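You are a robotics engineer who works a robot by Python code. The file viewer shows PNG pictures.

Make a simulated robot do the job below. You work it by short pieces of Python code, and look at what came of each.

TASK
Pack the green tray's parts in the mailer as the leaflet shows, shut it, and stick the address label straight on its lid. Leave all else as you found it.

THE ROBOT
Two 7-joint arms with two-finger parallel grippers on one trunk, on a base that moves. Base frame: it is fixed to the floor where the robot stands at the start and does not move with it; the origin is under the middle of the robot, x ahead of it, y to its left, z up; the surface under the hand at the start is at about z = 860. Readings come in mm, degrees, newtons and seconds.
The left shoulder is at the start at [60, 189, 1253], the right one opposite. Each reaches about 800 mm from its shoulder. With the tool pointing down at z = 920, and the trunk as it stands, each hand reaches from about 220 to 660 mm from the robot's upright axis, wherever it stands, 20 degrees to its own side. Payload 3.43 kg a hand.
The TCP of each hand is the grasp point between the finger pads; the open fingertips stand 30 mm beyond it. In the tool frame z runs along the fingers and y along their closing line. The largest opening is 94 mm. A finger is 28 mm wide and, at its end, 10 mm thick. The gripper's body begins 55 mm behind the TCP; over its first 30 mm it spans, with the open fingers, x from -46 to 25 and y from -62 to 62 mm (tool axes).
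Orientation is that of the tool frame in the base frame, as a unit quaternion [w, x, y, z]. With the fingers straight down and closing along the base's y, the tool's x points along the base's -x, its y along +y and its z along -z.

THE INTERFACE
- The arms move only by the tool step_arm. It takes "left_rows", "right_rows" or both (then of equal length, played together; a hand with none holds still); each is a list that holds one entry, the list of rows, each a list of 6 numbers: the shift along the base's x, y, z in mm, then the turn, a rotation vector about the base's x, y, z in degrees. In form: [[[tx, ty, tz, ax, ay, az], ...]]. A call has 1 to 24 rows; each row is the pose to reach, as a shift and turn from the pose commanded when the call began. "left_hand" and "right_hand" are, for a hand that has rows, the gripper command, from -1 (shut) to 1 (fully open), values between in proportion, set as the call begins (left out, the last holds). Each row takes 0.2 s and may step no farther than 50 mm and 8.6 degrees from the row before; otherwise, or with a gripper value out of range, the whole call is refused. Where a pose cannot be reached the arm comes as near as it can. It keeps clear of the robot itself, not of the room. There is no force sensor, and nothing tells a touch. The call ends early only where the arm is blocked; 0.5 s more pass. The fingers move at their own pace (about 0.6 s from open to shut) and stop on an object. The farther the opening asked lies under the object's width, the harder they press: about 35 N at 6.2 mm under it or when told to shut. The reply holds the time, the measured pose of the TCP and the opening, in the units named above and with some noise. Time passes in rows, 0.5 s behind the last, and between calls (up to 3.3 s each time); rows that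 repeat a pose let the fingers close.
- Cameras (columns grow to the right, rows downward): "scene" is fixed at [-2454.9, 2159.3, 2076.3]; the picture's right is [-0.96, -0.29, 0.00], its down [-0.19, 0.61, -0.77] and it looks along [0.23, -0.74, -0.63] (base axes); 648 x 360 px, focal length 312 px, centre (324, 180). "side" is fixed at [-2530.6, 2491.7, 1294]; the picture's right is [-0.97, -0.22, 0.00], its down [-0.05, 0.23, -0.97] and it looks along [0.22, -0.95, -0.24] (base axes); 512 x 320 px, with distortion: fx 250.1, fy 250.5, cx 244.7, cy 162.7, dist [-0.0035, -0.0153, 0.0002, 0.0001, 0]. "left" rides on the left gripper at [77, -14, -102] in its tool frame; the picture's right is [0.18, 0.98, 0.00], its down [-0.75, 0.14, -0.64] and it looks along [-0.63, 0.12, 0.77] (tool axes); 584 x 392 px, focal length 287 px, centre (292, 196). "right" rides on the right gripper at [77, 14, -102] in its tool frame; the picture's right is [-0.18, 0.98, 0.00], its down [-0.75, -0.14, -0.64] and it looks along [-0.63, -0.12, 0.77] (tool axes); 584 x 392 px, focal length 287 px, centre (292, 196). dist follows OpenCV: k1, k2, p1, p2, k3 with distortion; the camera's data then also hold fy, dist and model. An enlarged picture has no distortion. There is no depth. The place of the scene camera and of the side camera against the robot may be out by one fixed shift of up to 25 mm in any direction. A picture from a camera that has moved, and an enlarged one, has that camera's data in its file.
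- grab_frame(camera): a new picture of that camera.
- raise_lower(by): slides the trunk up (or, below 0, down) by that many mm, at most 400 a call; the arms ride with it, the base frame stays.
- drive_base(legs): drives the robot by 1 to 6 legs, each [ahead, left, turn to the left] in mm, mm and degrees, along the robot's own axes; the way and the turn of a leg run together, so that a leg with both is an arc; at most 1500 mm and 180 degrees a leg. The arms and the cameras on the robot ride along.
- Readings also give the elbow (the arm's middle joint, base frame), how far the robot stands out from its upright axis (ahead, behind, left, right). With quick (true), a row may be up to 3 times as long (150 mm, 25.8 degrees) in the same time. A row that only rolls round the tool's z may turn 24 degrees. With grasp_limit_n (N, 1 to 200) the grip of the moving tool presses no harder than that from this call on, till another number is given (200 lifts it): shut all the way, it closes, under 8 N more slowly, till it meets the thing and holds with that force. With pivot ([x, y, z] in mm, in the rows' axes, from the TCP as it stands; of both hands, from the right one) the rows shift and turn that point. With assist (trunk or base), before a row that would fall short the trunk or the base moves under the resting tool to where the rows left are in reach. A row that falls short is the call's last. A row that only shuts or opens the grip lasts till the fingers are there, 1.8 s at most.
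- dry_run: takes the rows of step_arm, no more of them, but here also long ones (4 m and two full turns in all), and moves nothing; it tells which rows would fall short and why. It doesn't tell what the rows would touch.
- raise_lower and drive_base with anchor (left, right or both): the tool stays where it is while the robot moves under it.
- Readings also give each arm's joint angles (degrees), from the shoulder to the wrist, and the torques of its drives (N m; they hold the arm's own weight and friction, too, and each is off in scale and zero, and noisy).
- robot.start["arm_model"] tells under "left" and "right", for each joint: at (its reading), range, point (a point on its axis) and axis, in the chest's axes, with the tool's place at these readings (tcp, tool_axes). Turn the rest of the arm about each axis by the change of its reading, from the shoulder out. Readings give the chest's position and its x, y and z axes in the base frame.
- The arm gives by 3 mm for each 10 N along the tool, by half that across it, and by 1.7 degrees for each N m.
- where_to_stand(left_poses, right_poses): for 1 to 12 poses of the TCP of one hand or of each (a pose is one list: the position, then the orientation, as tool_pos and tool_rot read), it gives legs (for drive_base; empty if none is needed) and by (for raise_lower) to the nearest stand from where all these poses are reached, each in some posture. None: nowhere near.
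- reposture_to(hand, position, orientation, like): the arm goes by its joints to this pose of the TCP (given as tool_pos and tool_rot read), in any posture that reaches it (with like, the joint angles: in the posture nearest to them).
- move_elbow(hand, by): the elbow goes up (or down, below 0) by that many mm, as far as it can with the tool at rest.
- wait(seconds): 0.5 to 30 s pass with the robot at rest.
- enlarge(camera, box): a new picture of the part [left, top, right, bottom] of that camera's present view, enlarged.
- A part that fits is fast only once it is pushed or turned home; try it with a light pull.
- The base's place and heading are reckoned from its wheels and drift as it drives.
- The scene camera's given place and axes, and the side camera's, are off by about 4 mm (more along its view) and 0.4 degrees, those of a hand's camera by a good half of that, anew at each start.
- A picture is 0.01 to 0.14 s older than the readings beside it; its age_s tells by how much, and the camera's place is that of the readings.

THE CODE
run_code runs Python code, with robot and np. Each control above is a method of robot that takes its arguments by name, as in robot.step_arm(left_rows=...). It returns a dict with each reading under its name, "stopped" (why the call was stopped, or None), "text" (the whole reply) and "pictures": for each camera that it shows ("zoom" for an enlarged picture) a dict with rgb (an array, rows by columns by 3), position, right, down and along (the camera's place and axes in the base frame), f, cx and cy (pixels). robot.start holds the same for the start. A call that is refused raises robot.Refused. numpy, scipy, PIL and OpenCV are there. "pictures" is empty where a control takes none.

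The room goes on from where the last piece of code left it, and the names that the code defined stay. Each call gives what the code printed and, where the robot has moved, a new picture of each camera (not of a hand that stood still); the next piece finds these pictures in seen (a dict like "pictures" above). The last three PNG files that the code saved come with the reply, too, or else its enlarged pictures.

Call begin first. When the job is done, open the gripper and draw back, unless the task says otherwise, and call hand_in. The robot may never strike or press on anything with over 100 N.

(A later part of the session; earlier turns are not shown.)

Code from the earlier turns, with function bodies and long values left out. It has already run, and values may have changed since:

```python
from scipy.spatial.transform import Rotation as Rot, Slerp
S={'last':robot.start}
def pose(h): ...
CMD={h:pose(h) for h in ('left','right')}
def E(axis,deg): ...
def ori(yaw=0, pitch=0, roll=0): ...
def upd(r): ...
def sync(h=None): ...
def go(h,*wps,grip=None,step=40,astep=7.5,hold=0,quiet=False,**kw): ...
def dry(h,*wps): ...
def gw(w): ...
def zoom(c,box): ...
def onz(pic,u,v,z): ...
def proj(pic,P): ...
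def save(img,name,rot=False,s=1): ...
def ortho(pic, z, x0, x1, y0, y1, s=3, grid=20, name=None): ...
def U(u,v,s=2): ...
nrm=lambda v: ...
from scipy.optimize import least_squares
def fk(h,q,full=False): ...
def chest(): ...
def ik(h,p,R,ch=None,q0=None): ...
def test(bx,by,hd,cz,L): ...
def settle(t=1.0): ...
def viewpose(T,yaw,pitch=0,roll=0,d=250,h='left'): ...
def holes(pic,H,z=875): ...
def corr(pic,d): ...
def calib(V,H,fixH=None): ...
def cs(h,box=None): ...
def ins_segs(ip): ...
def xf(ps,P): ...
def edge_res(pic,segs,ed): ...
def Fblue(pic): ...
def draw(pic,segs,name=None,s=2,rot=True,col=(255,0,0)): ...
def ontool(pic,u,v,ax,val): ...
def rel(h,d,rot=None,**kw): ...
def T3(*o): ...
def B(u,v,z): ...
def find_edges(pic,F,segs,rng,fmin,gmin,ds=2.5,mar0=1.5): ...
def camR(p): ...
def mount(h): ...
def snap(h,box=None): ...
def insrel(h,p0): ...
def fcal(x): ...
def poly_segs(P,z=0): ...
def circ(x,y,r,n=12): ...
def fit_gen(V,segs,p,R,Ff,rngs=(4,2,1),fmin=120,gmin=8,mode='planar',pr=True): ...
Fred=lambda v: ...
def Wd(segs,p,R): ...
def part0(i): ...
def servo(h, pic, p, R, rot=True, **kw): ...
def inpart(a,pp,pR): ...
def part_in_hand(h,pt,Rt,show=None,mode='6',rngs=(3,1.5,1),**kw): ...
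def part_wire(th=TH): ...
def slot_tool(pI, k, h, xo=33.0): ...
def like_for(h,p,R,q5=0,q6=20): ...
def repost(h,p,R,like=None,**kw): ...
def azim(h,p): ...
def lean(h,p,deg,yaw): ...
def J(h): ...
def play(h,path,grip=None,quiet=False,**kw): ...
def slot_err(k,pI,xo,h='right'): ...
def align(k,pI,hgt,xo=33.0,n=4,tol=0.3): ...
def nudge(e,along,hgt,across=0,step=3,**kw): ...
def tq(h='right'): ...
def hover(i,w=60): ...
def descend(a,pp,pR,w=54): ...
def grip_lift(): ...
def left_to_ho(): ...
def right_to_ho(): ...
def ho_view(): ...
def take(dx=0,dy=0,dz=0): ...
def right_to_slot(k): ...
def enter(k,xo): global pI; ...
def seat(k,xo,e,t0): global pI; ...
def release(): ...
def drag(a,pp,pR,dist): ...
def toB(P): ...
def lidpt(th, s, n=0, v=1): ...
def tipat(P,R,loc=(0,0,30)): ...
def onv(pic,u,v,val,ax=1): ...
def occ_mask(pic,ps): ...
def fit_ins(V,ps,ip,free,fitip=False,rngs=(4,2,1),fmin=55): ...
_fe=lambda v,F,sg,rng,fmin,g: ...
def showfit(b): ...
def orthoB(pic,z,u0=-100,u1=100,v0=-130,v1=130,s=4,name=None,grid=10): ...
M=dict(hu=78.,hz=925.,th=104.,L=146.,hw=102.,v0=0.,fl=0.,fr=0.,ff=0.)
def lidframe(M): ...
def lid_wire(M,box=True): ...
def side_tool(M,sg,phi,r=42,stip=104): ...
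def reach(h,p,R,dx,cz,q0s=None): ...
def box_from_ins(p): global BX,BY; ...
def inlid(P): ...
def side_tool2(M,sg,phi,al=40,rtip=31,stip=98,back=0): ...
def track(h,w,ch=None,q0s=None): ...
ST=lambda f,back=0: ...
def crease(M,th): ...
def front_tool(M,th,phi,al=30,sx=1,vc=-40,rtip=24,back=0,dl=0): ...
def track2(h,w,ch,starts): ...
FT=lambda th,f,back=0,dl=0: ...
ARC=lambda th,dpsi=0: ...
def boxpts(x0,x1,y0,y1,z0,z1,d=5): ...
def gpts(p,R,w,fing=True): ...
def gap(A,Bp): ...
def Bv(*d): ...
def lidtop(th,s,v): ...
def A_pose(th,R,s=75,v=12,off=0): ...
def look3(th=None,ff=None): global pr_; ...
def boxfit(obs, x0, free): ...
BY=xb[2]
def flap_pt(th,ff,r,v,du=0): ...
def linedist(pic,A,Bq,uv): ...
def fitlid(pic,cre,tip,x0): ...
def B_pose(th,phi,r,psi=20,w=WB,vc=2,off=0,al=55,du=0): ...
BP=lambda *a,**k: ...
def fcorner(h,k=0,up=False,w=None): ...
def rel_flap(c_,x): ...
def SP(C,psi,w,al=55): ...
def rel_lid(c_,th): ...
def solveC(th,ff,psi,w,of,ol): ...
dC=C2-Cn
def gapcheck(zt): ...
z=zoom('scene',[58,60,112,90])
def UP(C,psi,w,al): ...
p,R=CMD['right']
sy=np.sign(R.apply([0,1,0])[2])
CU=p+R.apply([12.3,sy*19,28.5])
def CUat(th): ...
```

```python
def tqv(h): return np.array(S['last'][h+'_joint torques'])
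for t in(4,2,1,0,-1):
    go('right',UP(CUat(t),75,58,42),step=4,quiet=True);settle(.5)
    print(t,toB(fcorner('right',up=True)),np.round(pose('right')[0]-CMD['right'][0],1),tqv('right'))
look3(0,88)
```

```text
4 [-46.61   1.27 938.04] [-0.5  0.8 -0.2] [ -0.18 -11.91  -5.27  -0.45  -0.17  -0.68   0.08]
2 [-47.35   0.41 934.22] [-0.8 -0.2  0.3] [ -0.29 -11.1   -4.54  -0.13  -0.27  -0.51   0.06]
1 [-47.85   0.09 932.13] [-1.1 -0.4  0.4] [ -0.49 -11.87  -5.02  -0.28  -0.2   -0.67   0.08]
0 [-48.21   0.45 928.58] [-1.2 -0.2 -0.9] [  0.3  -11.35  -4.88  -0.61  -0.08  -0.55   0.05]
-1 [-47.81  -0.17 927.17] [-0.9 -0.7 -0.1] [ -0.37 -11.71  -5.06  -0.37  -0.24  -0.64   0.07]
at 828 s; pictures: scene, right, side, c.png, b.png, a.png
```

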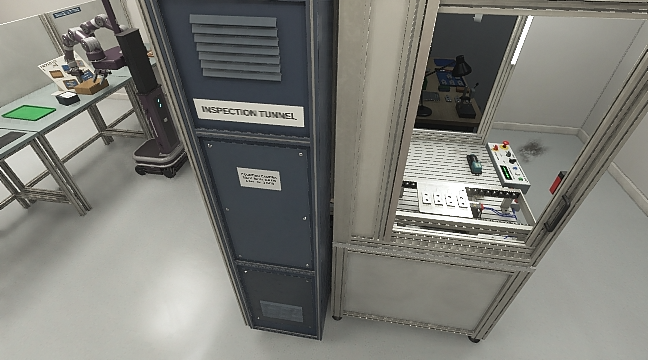

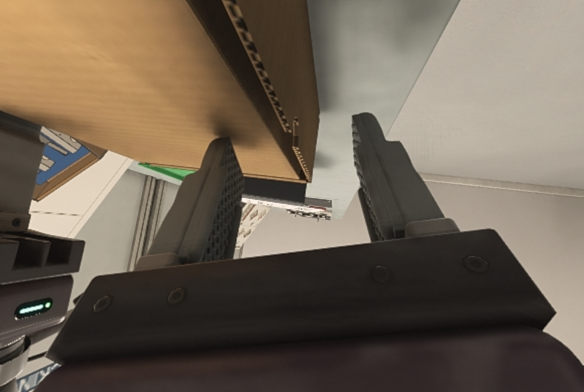

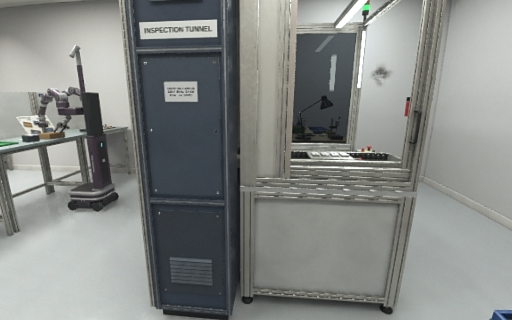

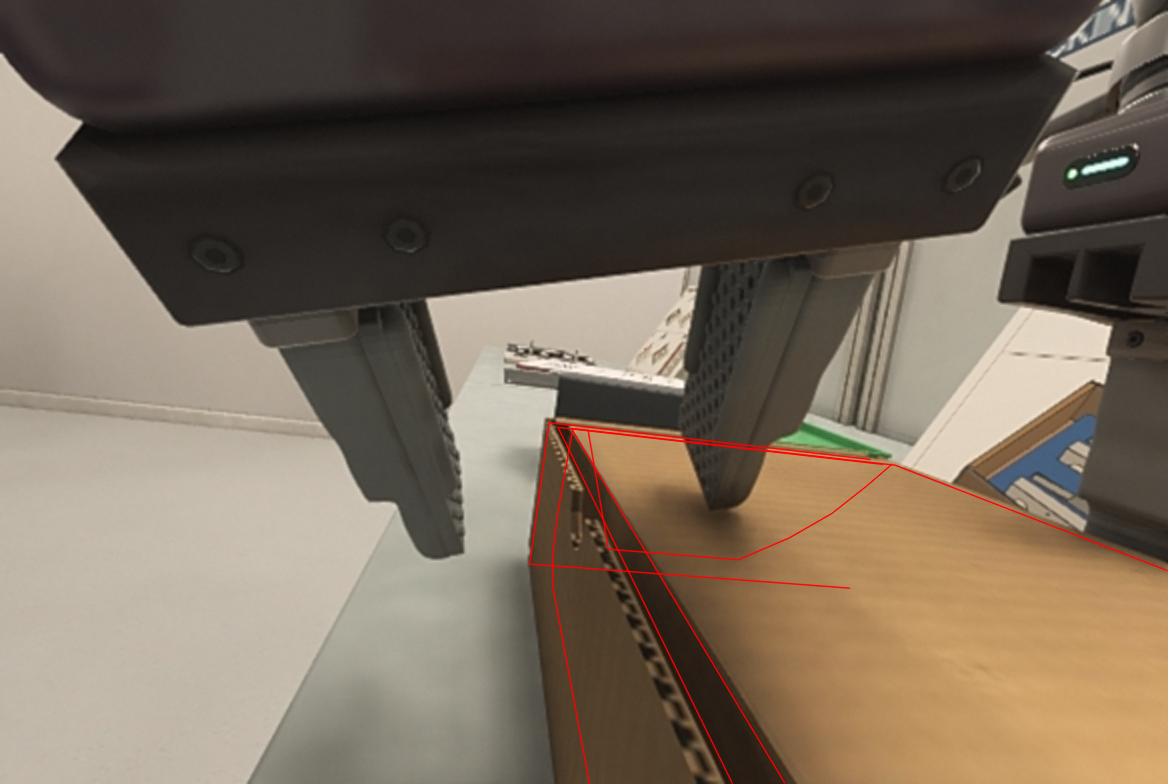

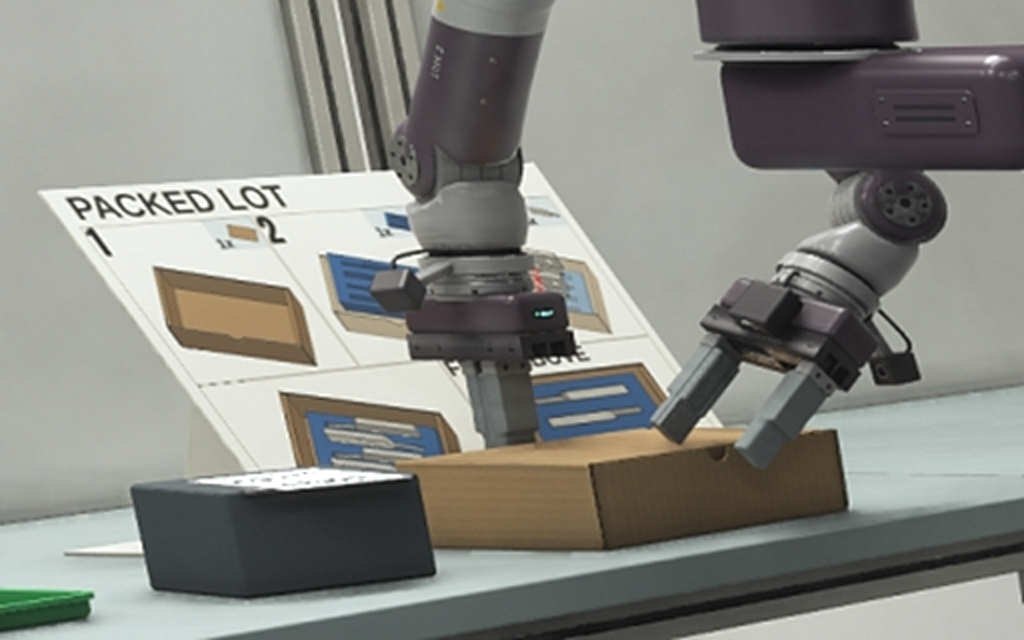

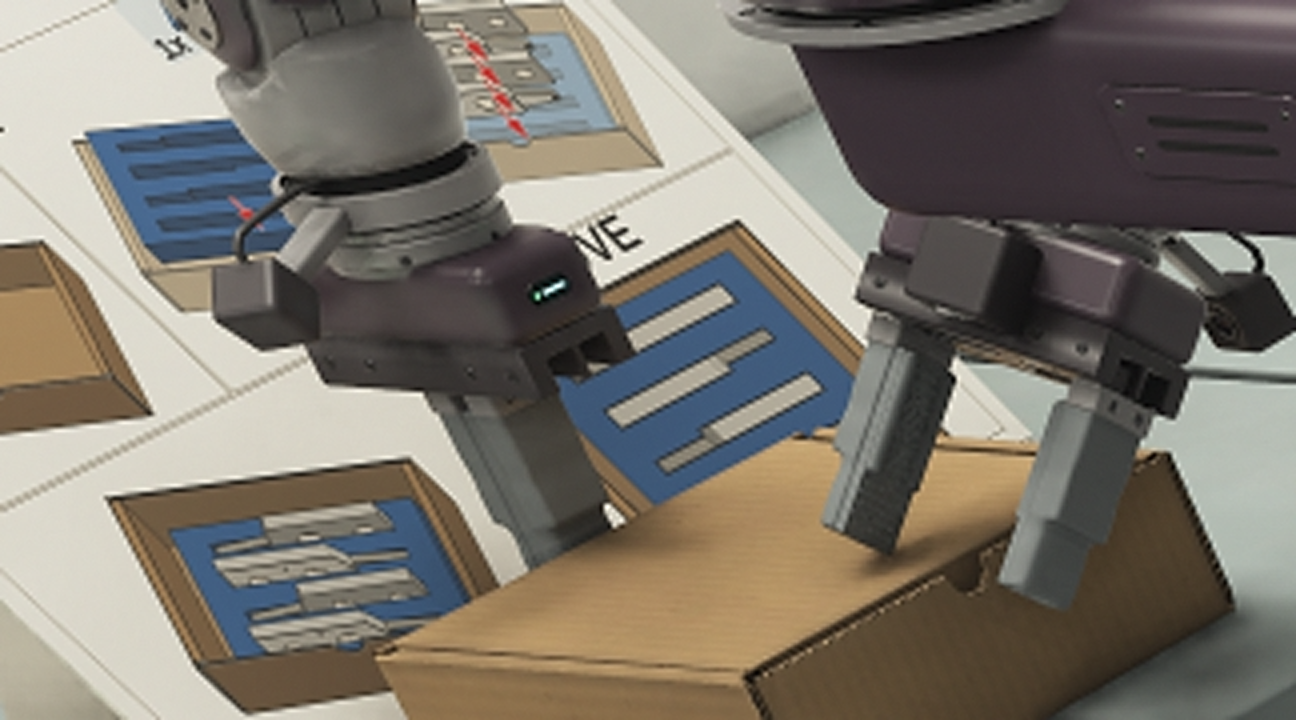

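```python
for t in(-1.8,-2.6):
    go('right',UP(CUat(t),75,58,42),step=4,quiet=True);settle(.5)
    print(t,toB(fcorner('right',up=True)),np.round(pose('right')[0]-CMD['right'][0],1),tqv('right'))
z=zoom('scene',[64,70,112,97]);save(z,'a.png',False,2)
settle(2)
go('right',UP(CUat(3),75,58,42),step=2,quiet=True);settle(.5)
print(tqv('right'))
z=zoom('scene',[64,70,112,97]);save(z,'b.png',False,2)
go('right',UP(CUat(12),75,58,42),step=4,quiet=True);settle(2)
print(tqv('right'))
z=zoom('scene',[64,70,112,97]);save(z,'c.png',False,2)
```

```text
-1.8 [-48.14   1.45 925.06] [-1.5  0.9 -0.6] [ -0.29 -11.78  -5.07  -0.28  -0.21  -0.67   0.01]
-2.6 [-46.73  -0.27 923.19] [ 0.4 -0.7 -0.6] [  0.16 -11.66  -4.77  -0.39   0.    -0.5    0.08]
[  0.35 -11.82  -5.36  -0.64  -0.13  -0.75   0.04]
[  0.04 -12.    -5.54  -0.54  -0.16  -0.76   0.04]
at 837 s; pictures: scene, right, side, a.png, b.png, c.png
```

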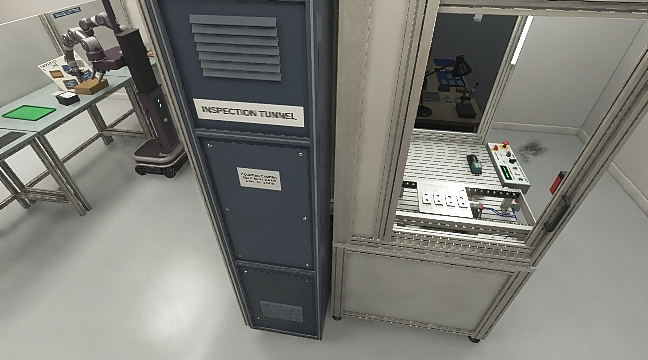

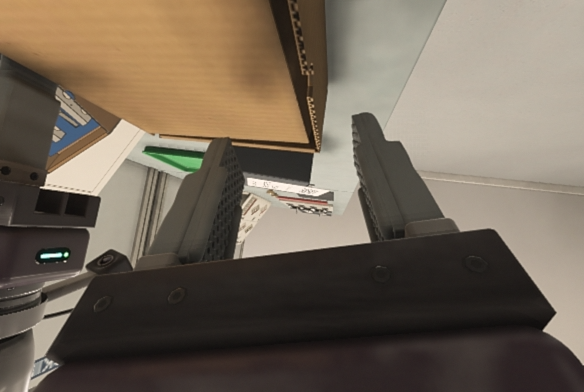

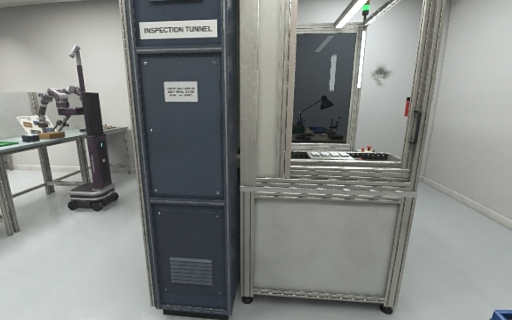

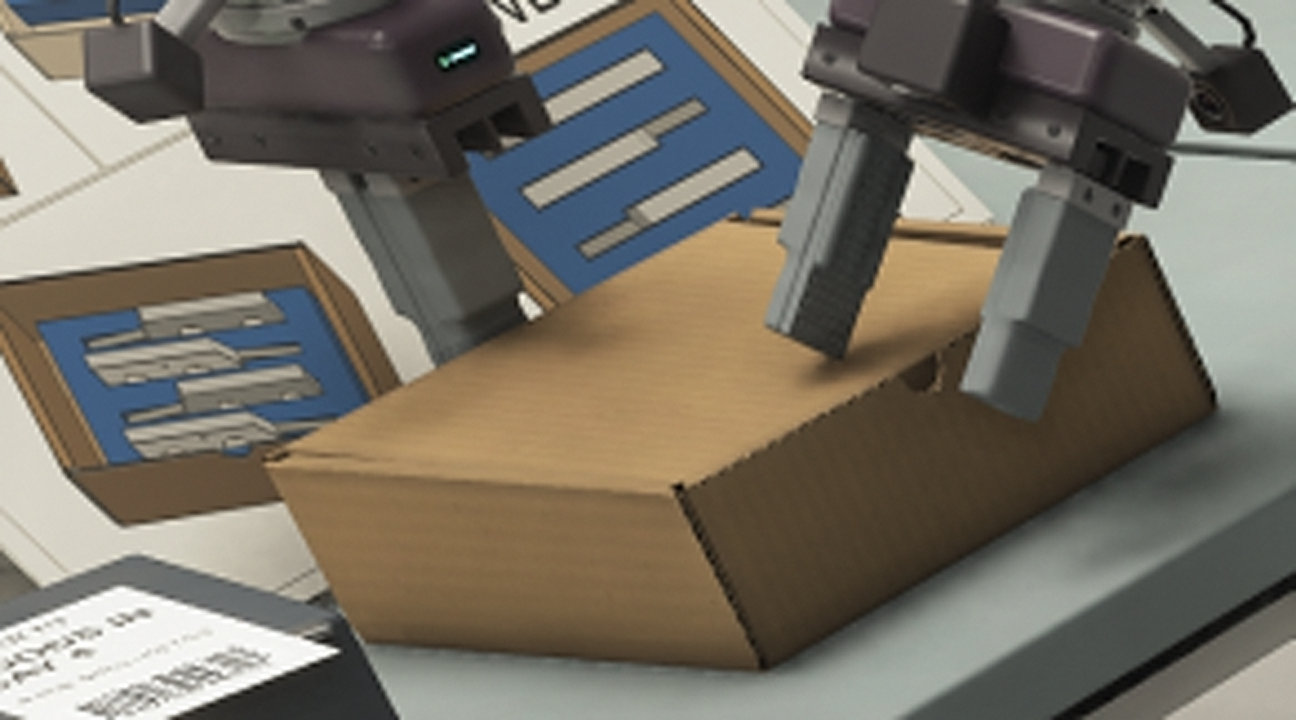

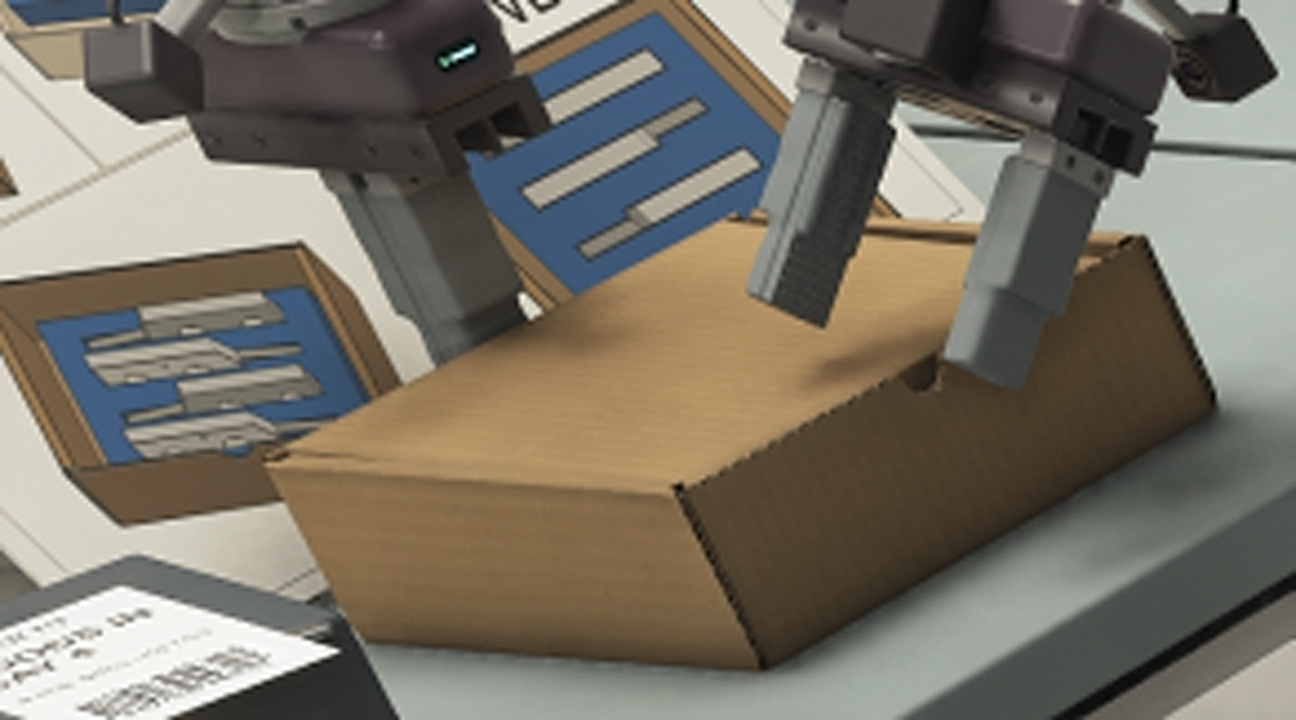

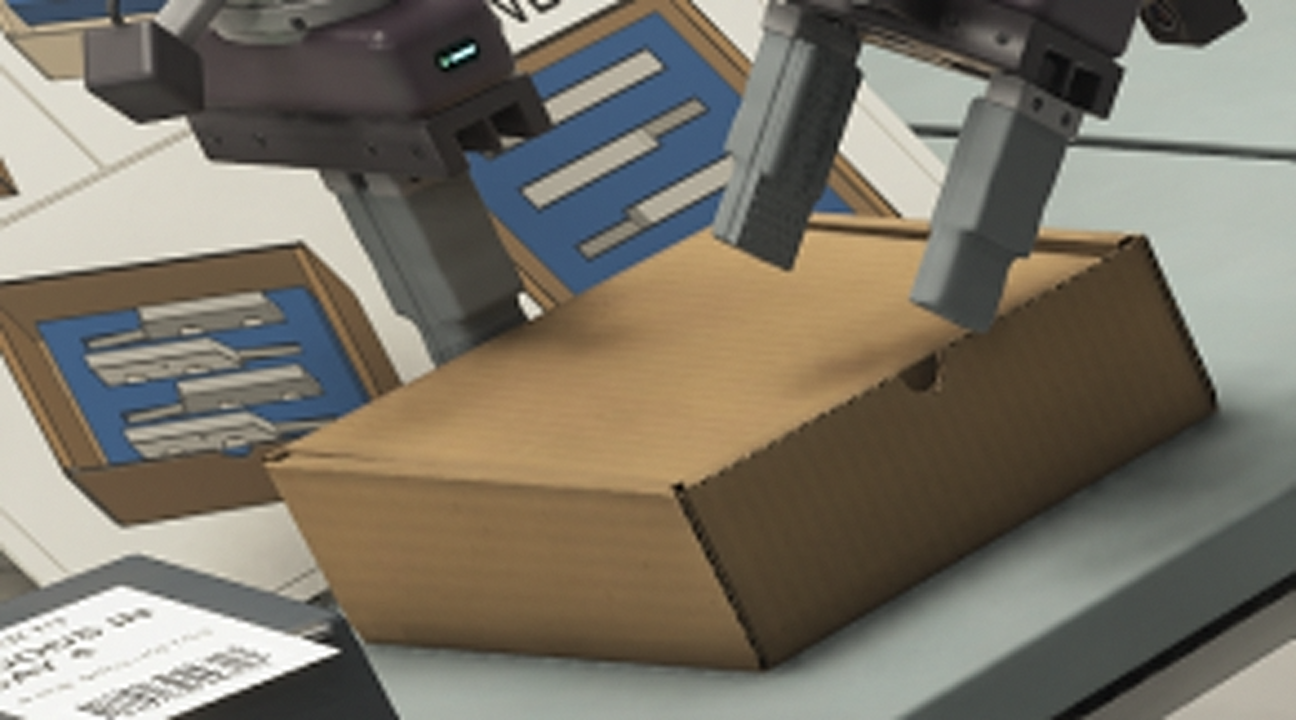

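```python
p,R=CMD['left']
go('left',(p+Bv(4,0,0),R),(p+Bv(4,0,60),R),(p+Bv(-10,20,130),R),step=25)
t=(np.array([385,390,1060.]),ori(-25,0))
dry('left',(np.array([450,300,1090.]),ori(-50,0)),t)
p,R=CMD['right']
dry('right',(p+Bv(30,-40,80),R),(B(-20,-190,1080),ori(BY+50,25)))
```

```text
left pos [ 509.8  127.3 1065.4] err [-3.08 -1.12 -1.6 ] rot err [ 0.15  0.17 -0.28] w 0.0 t 839.8
every row is in reach
every row is in reach
at 840 s; pictures: scene, left, side
```

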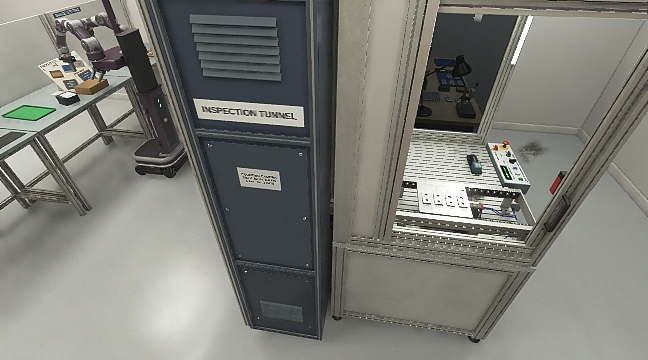

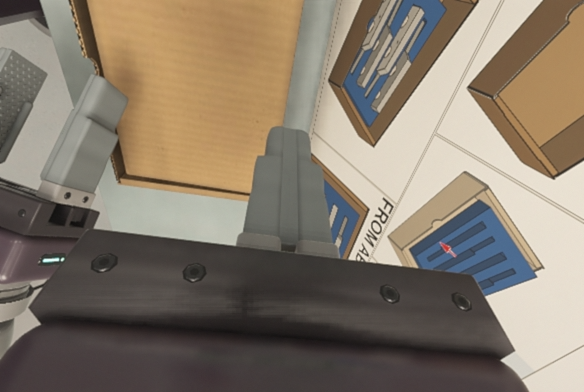

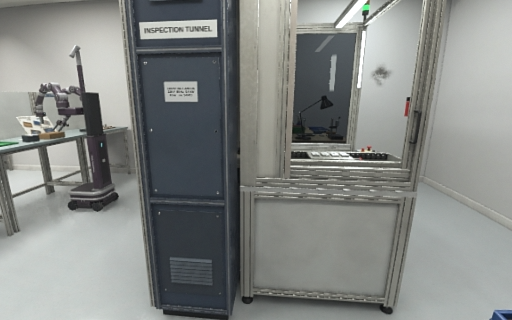

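```python
go('left',(np.array([450,300,1090.]),ori(-50,0)),(np.array([350,390,1050.]),ori(-25,0)),grip=1)
p,R=CMD['right']
go('right',(p+Bv(30,-40,80),R),(B(-20,-130,1080),ori(BY+60,20)),grip=1);settle(1);J('left');J('right')
pl_=cs('left');pr_=cs('right')
save(pl_,'a.png',True,2);M['th']=-2;draw(pr_,lid_wire(M),'b.png')
```

```text
left pos [ 349.5  390.1 1049.6] err [-0.5  0.1 -0.4] rot err [ 0.02  0.11 -0.29] w 93.8 t 842.7
right pos [ 430.5  -36.3 1080.5] err [0.5  0.05 0.5 ] rot err [-0.01 -0.08  0.22] w 93.9 t 845.0
left [19.8, 17.7, 56.2, 83.7, -0.1, 22.4, -52.6]
right [-0.4, 36.5, 12.0, 123.0, -82.7, -17.4, 24.5]
at 846 s; pictures: scene, right, left, side, a.png, b.png
```

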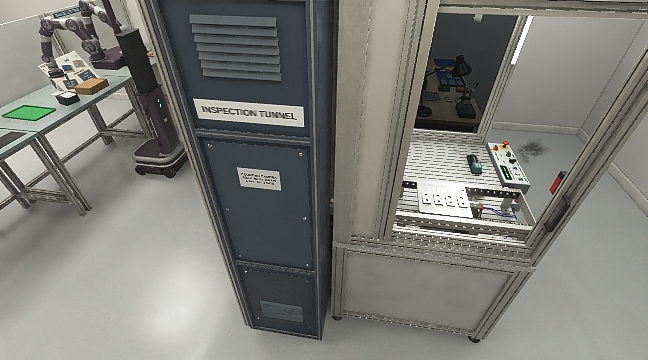

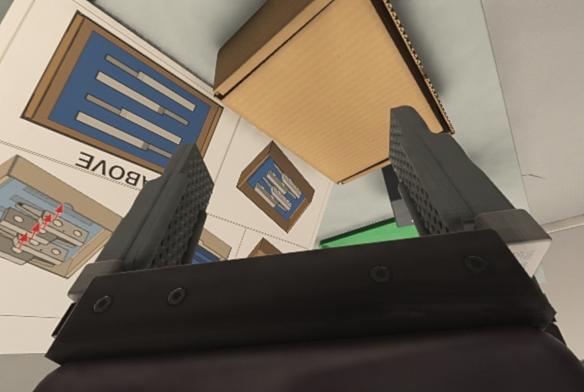

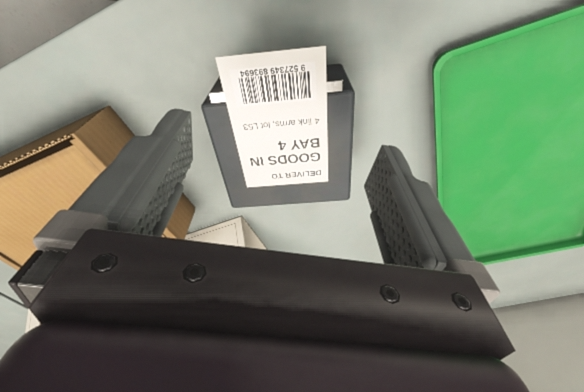

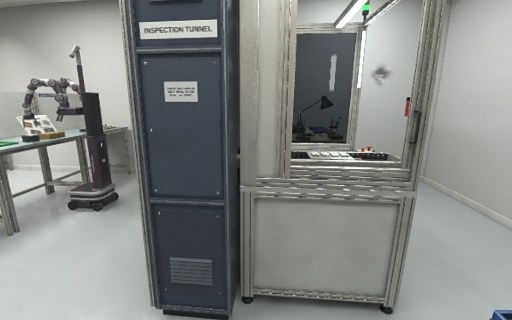

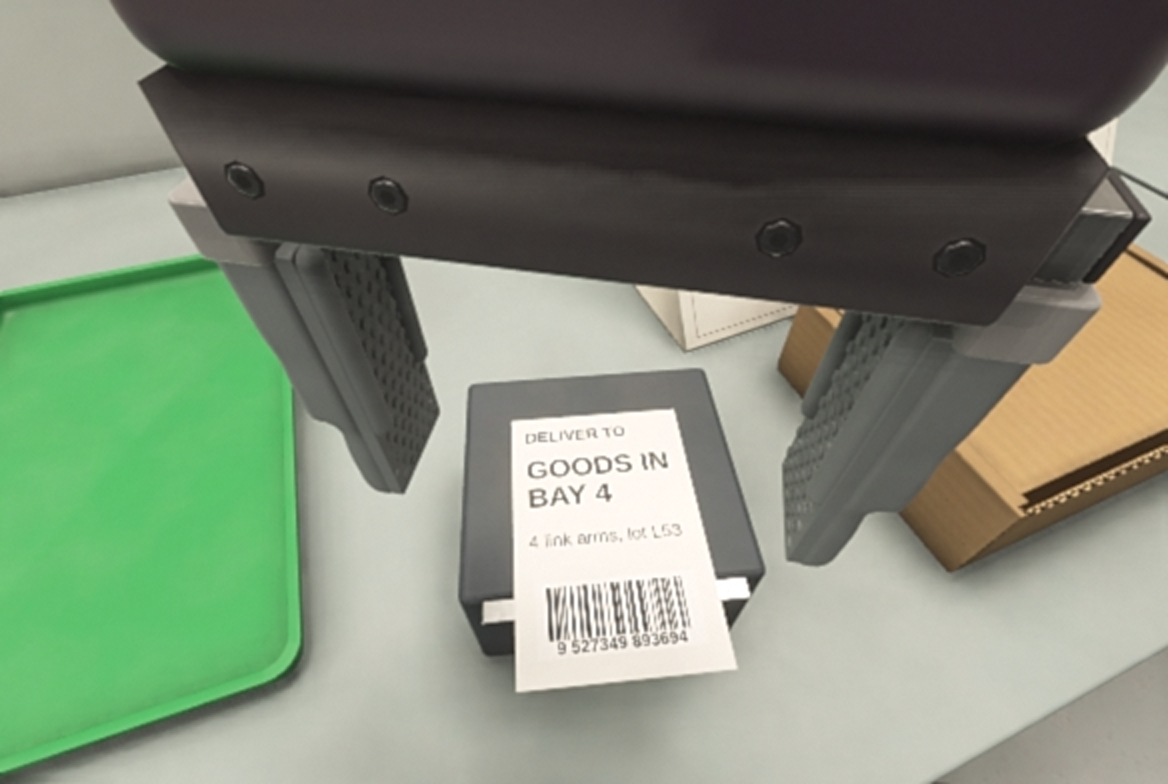

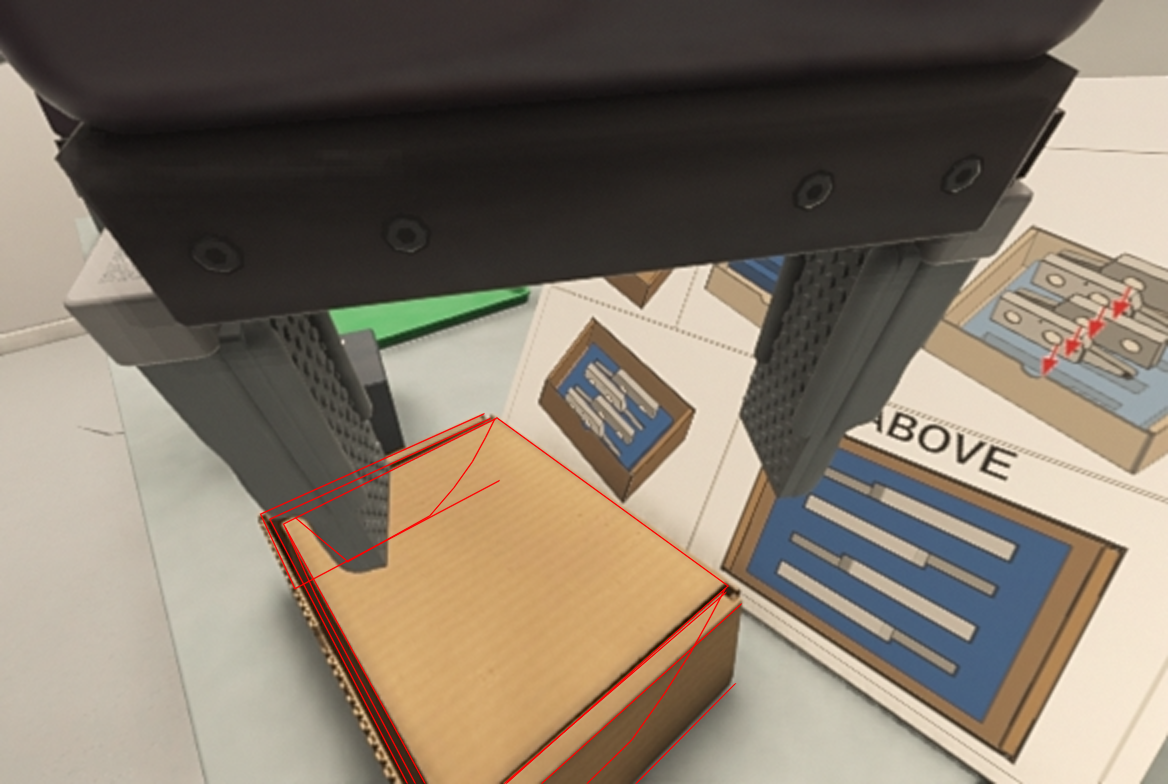

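```python
LV=[cs('left',[160,20,420,230])];save(LV[0],'a.png',True,2)
go('left',(np.array([370,440,1010.]),ori(-75,20)));settle(1);J('left')
LV.append(cs('left'));save(LV[1],'b.png',True,2)
t=(np.array([345,385,990.]),ori(-25,35));dry('left',t)
```

```text
left pos [ 369.3  440.  1009. ] err [-0.7  0.  -1. ] rot err [-0.41  0.25 -0.2 ] w 93.8 t 848.1
left [34.4, 35.3, 56.4, 58.3, 26.7, 42.7, -138.9]
every row is in reach
at 849 s; pictures: scene, left, side, a.png, b.png
```

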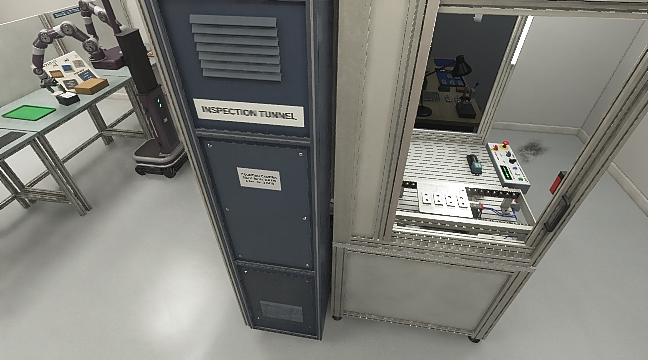

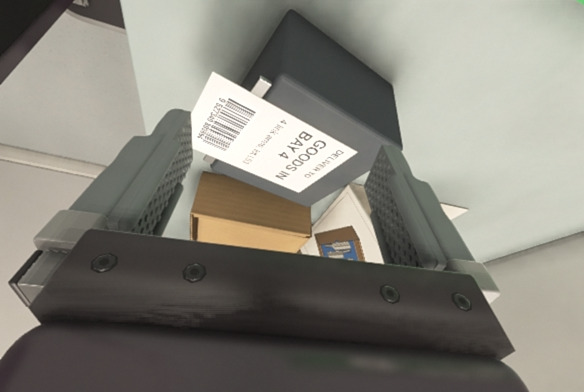

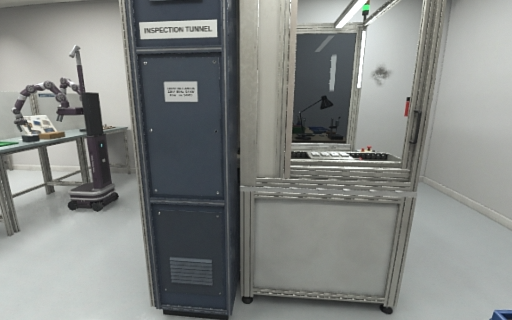

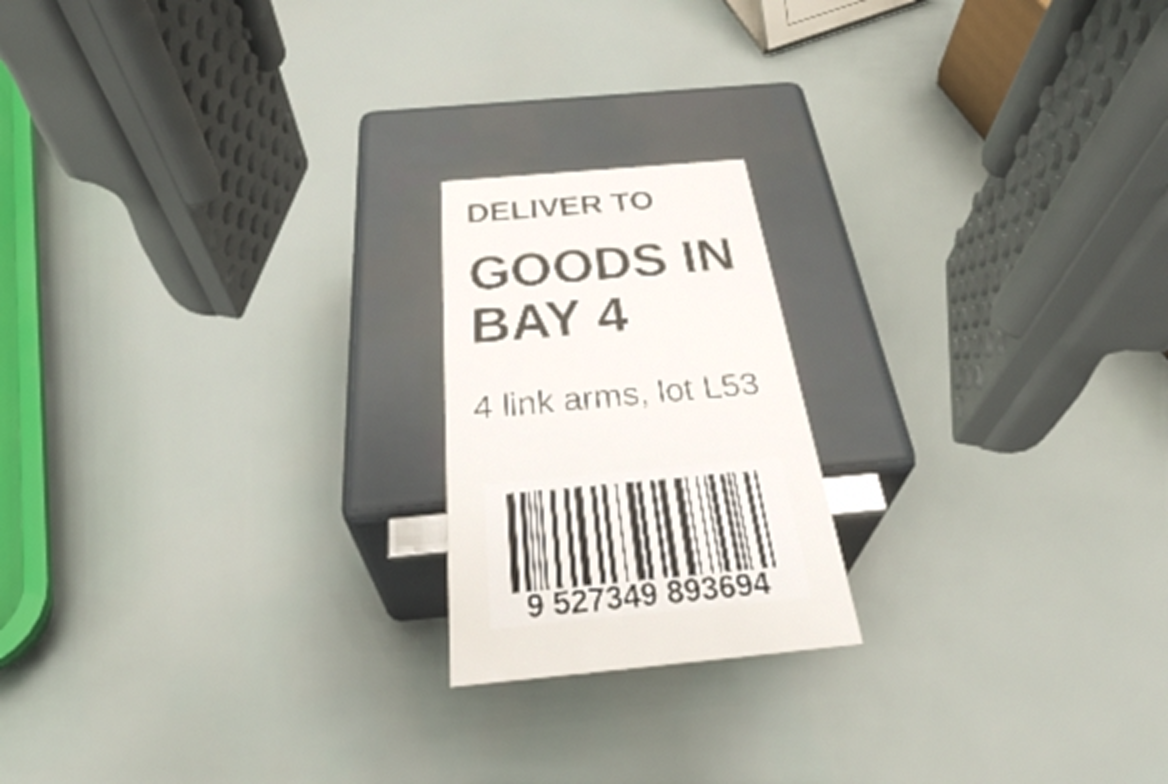

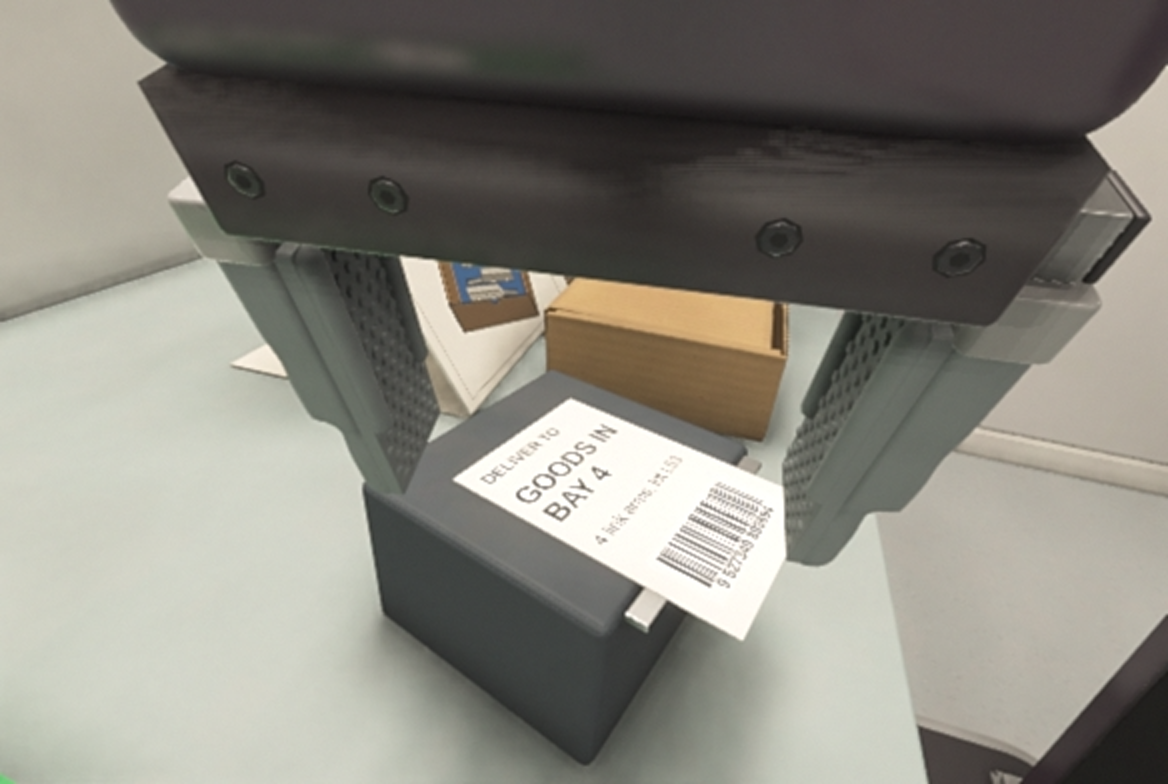

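```python
pts={'TL':((441,182),(453,479)),'TR':((744,159),(571,398)),'BL':((450,687),(742,640)),'mL':((388,558),(644,626)),'mR':((887,508),(761,462))}
LP={}
for k,(a,b) in pts.items():
    LP[k],e=T3((LV[0],*a),(LV[1],*b));print(k,LP[k],e)
zl_=np.mean([LP[k][2] for k in('TL','TR','BL')])
LC=np.array([onz(LV[0],*U(*a),zl_) for a in[(441,182),(744,159),(863,643),(450,687)]])
print(LC,np.linalg.norm(LC-np.roll(LC,1,0),axis=1))
d=(LC[0]+LC[1]-LC[2]-LC[3])/2;print('yaw',np.degrees(np.arctan2(d[1],d[0])))
ortho(LV[0],zl_,300,480,290,450,s=5,grid=20,name='a.png')
print(onz(LV[1],*U(588,764),860),onz(LV[1],*U(384,612),860))
```

```text
TL [437.87 403.1  935.67] [0.3, 0.3]
TR [425.13 328.82 935.5 ] [0.3, 0.3]
BL [327.04 422.01 935.27] [0.5, 0.5]
mL [353.13 429.39 933.84] [0.8, 0.8]
mR [336.47 331.96 933.45] [0.5, 0.5]
[[437.66 403.1  935.48]
 [424.72 328.9  935.48]
 [313.91 347.96 935.48]
 [326.52 422.14 935.48]] [112.77  75.32 112.44  75.24]
yaw -9.740297470027345
[363.92 434.39 860.  ] [468.97 417.28 860.  ]
at 849 s; pictures: a.png
```

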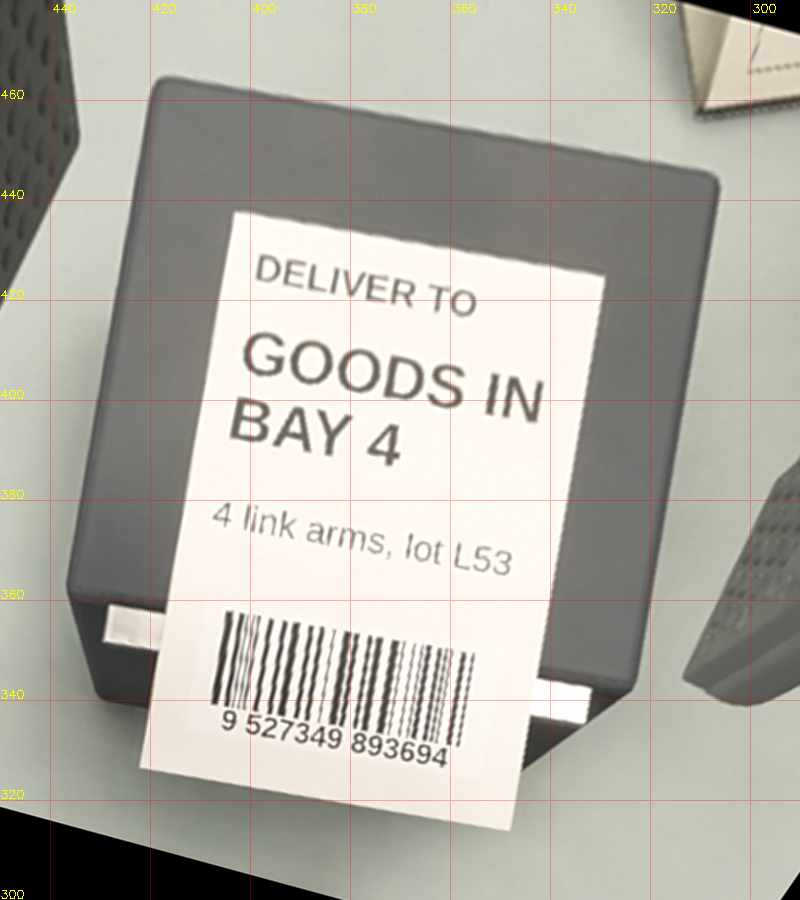

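```python
LY=-9.75;LN=(LC[2]+LC[3])/2;LLEN=112.6
def HT(yaw,pitch=0,sx=1):
    # level tool pointing along yaw, pitched down; tool x to the left (sx=1)
    Rz=E('z',yaw);z=Rz.apply([np.cos(np.radians(pitch)),0,-np.sin(np.radians(pitch))]);x=Rz.apply([0,sx,0])
    return Rot.from_matrix(np.stack([x,np.cross(z,x),z],1))
c,Rc=chest();print(c)
for sx in(1,-1):
  Rp=HT(LY,0,sx);Rq=HT(BY,7,sx)
  w=[(LN-Rp.apply([0,0,60]),Rp),(LN-Rp.apply([0,0,11]),Rp),(LN+[0,0,50]-Rp.apply([0,0,11]),Rp),(B(-70,150,990),HT(0,0,sx)),(B(-63,0,990),Rq),(B(-63,0,940),Rq),(B(-110,0,945),Rq)]
  for dx,cz in[(-150,1250),(-200,1250),(-200,1180),(-250,1200),(-200,1320)]:
    ch=(np.r_[(c+Rc@[dx,0,0])[:2],cz],Rc)
    o=track2('left',w,ch,[[20,50,40,90,0,-80,-90*sx],[20,50,40,90,0,-80,90*sx]])
    qr,er=ik('right',B(45,-15,955),ori(BY+30,40),ch,[0,50,20,60,0,0,-30])
    print(sx,dx,cz,None if o is None else (o[1],o[2],np.round(o[3][0]),np.round(o[3][5])),'R',np.round(qr),er)
```

```text
[   9.1   35.9 1329.2]
1 -150 1250 (11, 49, array([ 46.,  71.,  43.,  75., -63., -94., -98.]), array([-36.,  67.,  39.,  77.,  35., -85., -88.])) R [-14.  43.  73.  15.  45.  14. -57.] 0.0
1 -200 1250 (20, 43, array([ 39.,  73.,  38.,  71., -56., -91., -92.]), array([-31.,  71.,  32.,  72.,  31., -79., -92.])) R [-13.  59.  46.  24.  42.  16. -54.] 0.0
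1 -200 1180 (23, 43, array([ 39.,  58.,  41.,  83., -56., -91., -91.]), array([-31.,  56.,  35.,  83.,  31., -78., -93.])) R [-13.  48.  41.  39.  40.  17. -52.] 0.0
1 -250 1200 (28, 40, array([ 34.,  66.,  35.,  74., -51., -87., -86.]), array([-27.,  66.,  28.,  73.,  28., -71., -96.])) R [-12.  72.  13.  36.  31.  23. -43.] 0.0
1 -200 1320 (20, 43, array([ 39.,  91.,  30.,  58., -56., -90., -90.]), array([-31.,  88.,  26.,  60.,  31., -78., -93.])) R [-13.  89.  -6.  60. -82. -11.  68.] 0.0
-1 -150 1250 (11, 49, array([ 46.,  71.,  43.,  75., -63., -94.,  82.]), array([-36.,  67.,  39.,  77.,  35., -85.,  92.])) R [-14.  43.  73.  15.  45.  14. -57.] 0.0
-1 -200 1250 (16, 43, array([ 39.,  80.,  23.,  82., -57., -93.,  86.]), array([-31.,  77.,  19.,  82.,  31., -81.,  89.])) R [-13.  59.  46.  24.  42.  16. -54.] 0.0
-1 -200 1180 (19, 43, array([ 39.,  66.,  25.,  94., -57., -93.,  86.]), array([-31.,  64.,  20.,  93.,  31., -80.,  88.])) R [-13.  48.  41.  39.  40.  17. -52.] 0.0
-1 -250 1200 (26, 40, array([ 34.,  72.,  22.,  84., -51., -89.,  92.]), array([-27.,  71.,  16.,  81.,  28., -73.,  85.])) R [-12.  72.  13.  36.  31.  23. -43.] 0.0
-1 -200 1320 (17, 43, array([ 39.,  96.,  19.,  68., -56., -91.,  88.]), array([-31.,  93.,  15.,  68.,  31., -79.,  88.])) R [-13.  89.  -6.  60. -82. -11.  68.] 0.0
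at 849 s; pictures: none, as the robot has not moved
```

```python
go('left',(np.array([470,420,1150.]),ori(-25,20)));J('left')
go('right',(B(60,-170,1190),ori(BY+50,25)));J('right')
r=upd(robot.drive_base(legs=[[-175,0,0]]));print(r['stopped'])
r=upd(robot.raise_lower(by=-110));print(r['stopped']);sync()
print(chest(),pose('left')[0],pose('right')[0]);J('left');J('right')
dry('left',(np.array([350,390,1050.]),ori(-15,0)))
dry('right',(B(-20,-110,1090),ori(BY+55,15)))
```

```text
left pos [ 470.3  420.3 1148.9] err [ 0.3  0.3 -1.1] rot err [-0.22 -0.13  0.09] w 93.8 t 851.0
left [23.7, 19.2, 46.6, 70.3, 29.4, 36.2, -79.0]
right pos [ 514.6  -65.2 1189.1] err [ 0.19  0.74 -0.9 ] rot err [0.38 0.05 0.14] w 93.9 t 852.3
right [6.9, 36.4, -9.7, 120.4, -129.7, -27.6, 79.2]
None
None
(array([-163.4,   11.4, 1221.7]), array([[ 0.99, -0.13,  0.  ],
       [ 0.13,  0.99,  0.  ],
       [-0.  , -0.  ,  1.  ]])) [ 296.2  396.8 1039. ] [ 339.8  -88.  1078.7]
left [23.8, 19.2, 46.9, 70.1, 29.5, 36.1, -79.4]
right [6.8, 36.5, -9.4, 120.4, -128.8, -27.3, 78.4]
every row is in reach
every row is in reach
at 856 s; pictures: scene, right, left, side
```

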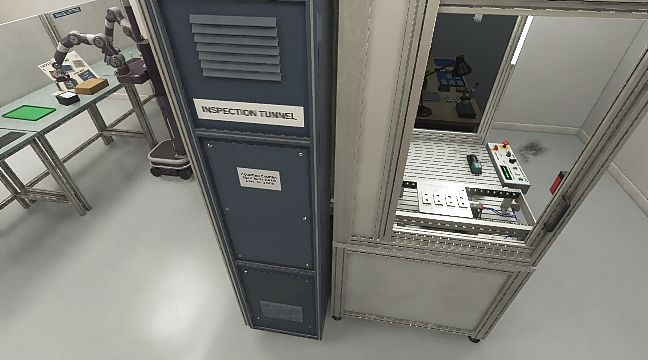

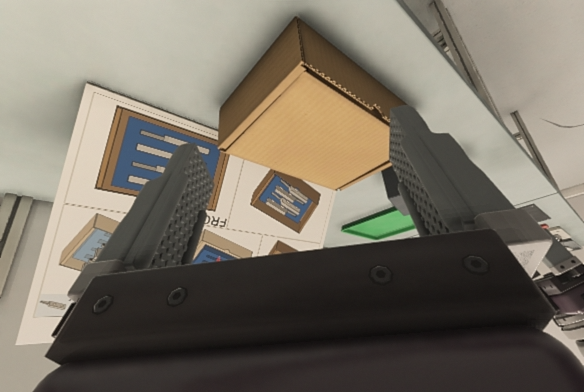

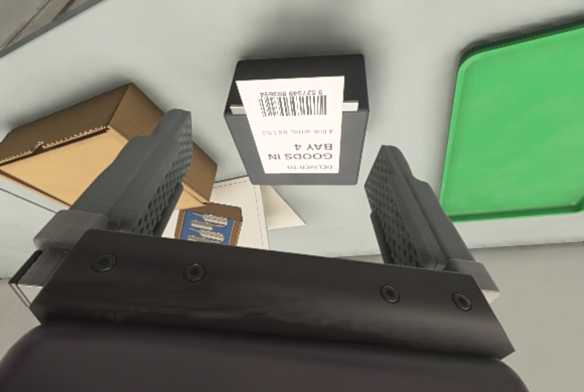

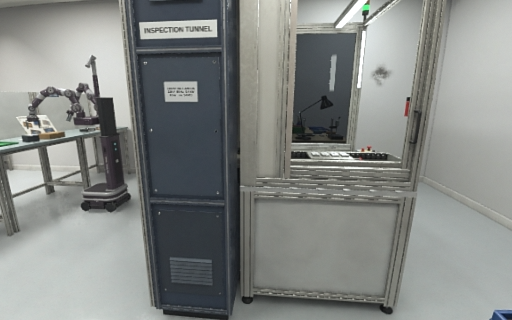

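```python
from scipy.ndimage import map_coordinates,gaussian_filter
def lab_corners(x):
    # x=[cx,cy,cz,yaw,pitch(far end down),roll]; centre of label
    R=E('z',x[3])*E('y',x[4])*E('x',x[5])
    return np.array(x[:3])+R.apply([[LLEN/2,37.6,0],[LLEN/2,-37.6,0],[-LLEN/2,-37.6,0],[-LLEN/2,37.6,0]])
def lab_edges(pic,x,rng,ts=None,minc=25):
    im=gaussian_filter(pic['rgb'][...,2].astype(float),0.7);C=lab_corners(x);out=[];ctr=proj(pic,C.mean(0))
    for k in range(4):
        a,b=proj(pic,C[k]),proj(pic,C[(k+1)%4]);t=(b-a)/np.linalg.norm(b-a);n=np.array([t[1],-t[0]])
        if n@(ctr-a)>0: n=-n
        for s in np.linspace(.06,.94,24):
            P=proj(pic,C[k]+s*(C[(k+1)%4]-C[k]));d=np.arange(-rng,rng+.01,.25);uv=P+d[:,None]*n-.5
            if uv.min()<1 or uv[:,0].max()>582 or uv[:,1].max()>390: continue
            v=map_coordinates(im,[uv[:,1],uv[:,0]],order=1);g=v[:-8]-v[8:];i=np.argmax(g)
            if g[i]>minc and v[i]>165 and 0<i<len(g)-1:
                w=np.clip(g-0.6*g[i],0,None);w[:max(0,i-8)]=0;w[i+9:]=0
                out.append((k,P+((d[4:-4]*w).sum()/w.sum())*n))
    return out
def fit_lab(V,x,free,rngs=(14,6,3)):
    x=np.array(x,float)
    for rng in rngs:
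        ed=[lab_edges(p,x,rng) for p in V]
        def f(y):
            z=x.copy();z[free]=y;C=lab_corners(z)
            return np.array([linedist(p,C[k],C[(k+1)%4],uv) for p,e in zip(V,ed) for k,uv in e])
        s=least_squares(f,x[free],loss='cauchy',f_scale=max(.5,rng*.15));x[free]=s.x
    print('lab',np.round(x,2),[[sum(1 for k,_ in e if k==j) for j in range(4)] for e in ed],'med',round(np.median(abs(s.fun)),2));return x
def labwire(x): C=lab_corners(x);return np.array([[C[k],C[(k+1)%4]] for k in range(4)])
XL=np.r_[LC.mean(0),-9.75,0,0]
fit_lab([LV[0]],XL,[0,1,2,3]);fit_lab(LV,XL,[0,1,2,3,4,5])
settle(.5);V1=cs('left',[170,30,420,220]);x1=fit_lab([V1],XL,[0,1,2,3])
go('left',(np.array([350,390,1040.]),ori(-15,0)));settle(1)
V2=cs('left',[160,20,420,230]);x2=fit_lab([V2],XL,[0,1,2,3])
XL2=fit_lab([V1,V2],x2,[0,1,2,3,4,5])
draw(V2,labwire(XL2),'a.png')
```

```text
lab [375.47 375.57 935.89  -9.74   0.     0.  ] [[24, 22, 24, 23]] med 0.08
lab [375.71 375.52 935.31  -9.73  -0.42  -0.05] [[24, 22, 24, 23], [24, 22, 14, 24]] med 0.21
lab [373.36 375.7  937.29  -9.69   0.     0.  ] [[24, 24, 24, 22]] med 0.18
left pos [ 349.2  388.9 1039.2] err [-0.8 -1.1 -0.8] rot err [0.24 0.08 0.3 ] w 93.8 t 858.5
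lab [373.66 375.77 934.79  -9.65   0.     0.  ] [[24, 22, 24, 22]] med 0.08
lab [373.06 375.67 937.59  -9.52  -0.06   0.72] [[24, 24, 24, 22], [0, 19, 24, 22]] med 0.2
at 859 s; pictures: scene, left, side, a.png
```

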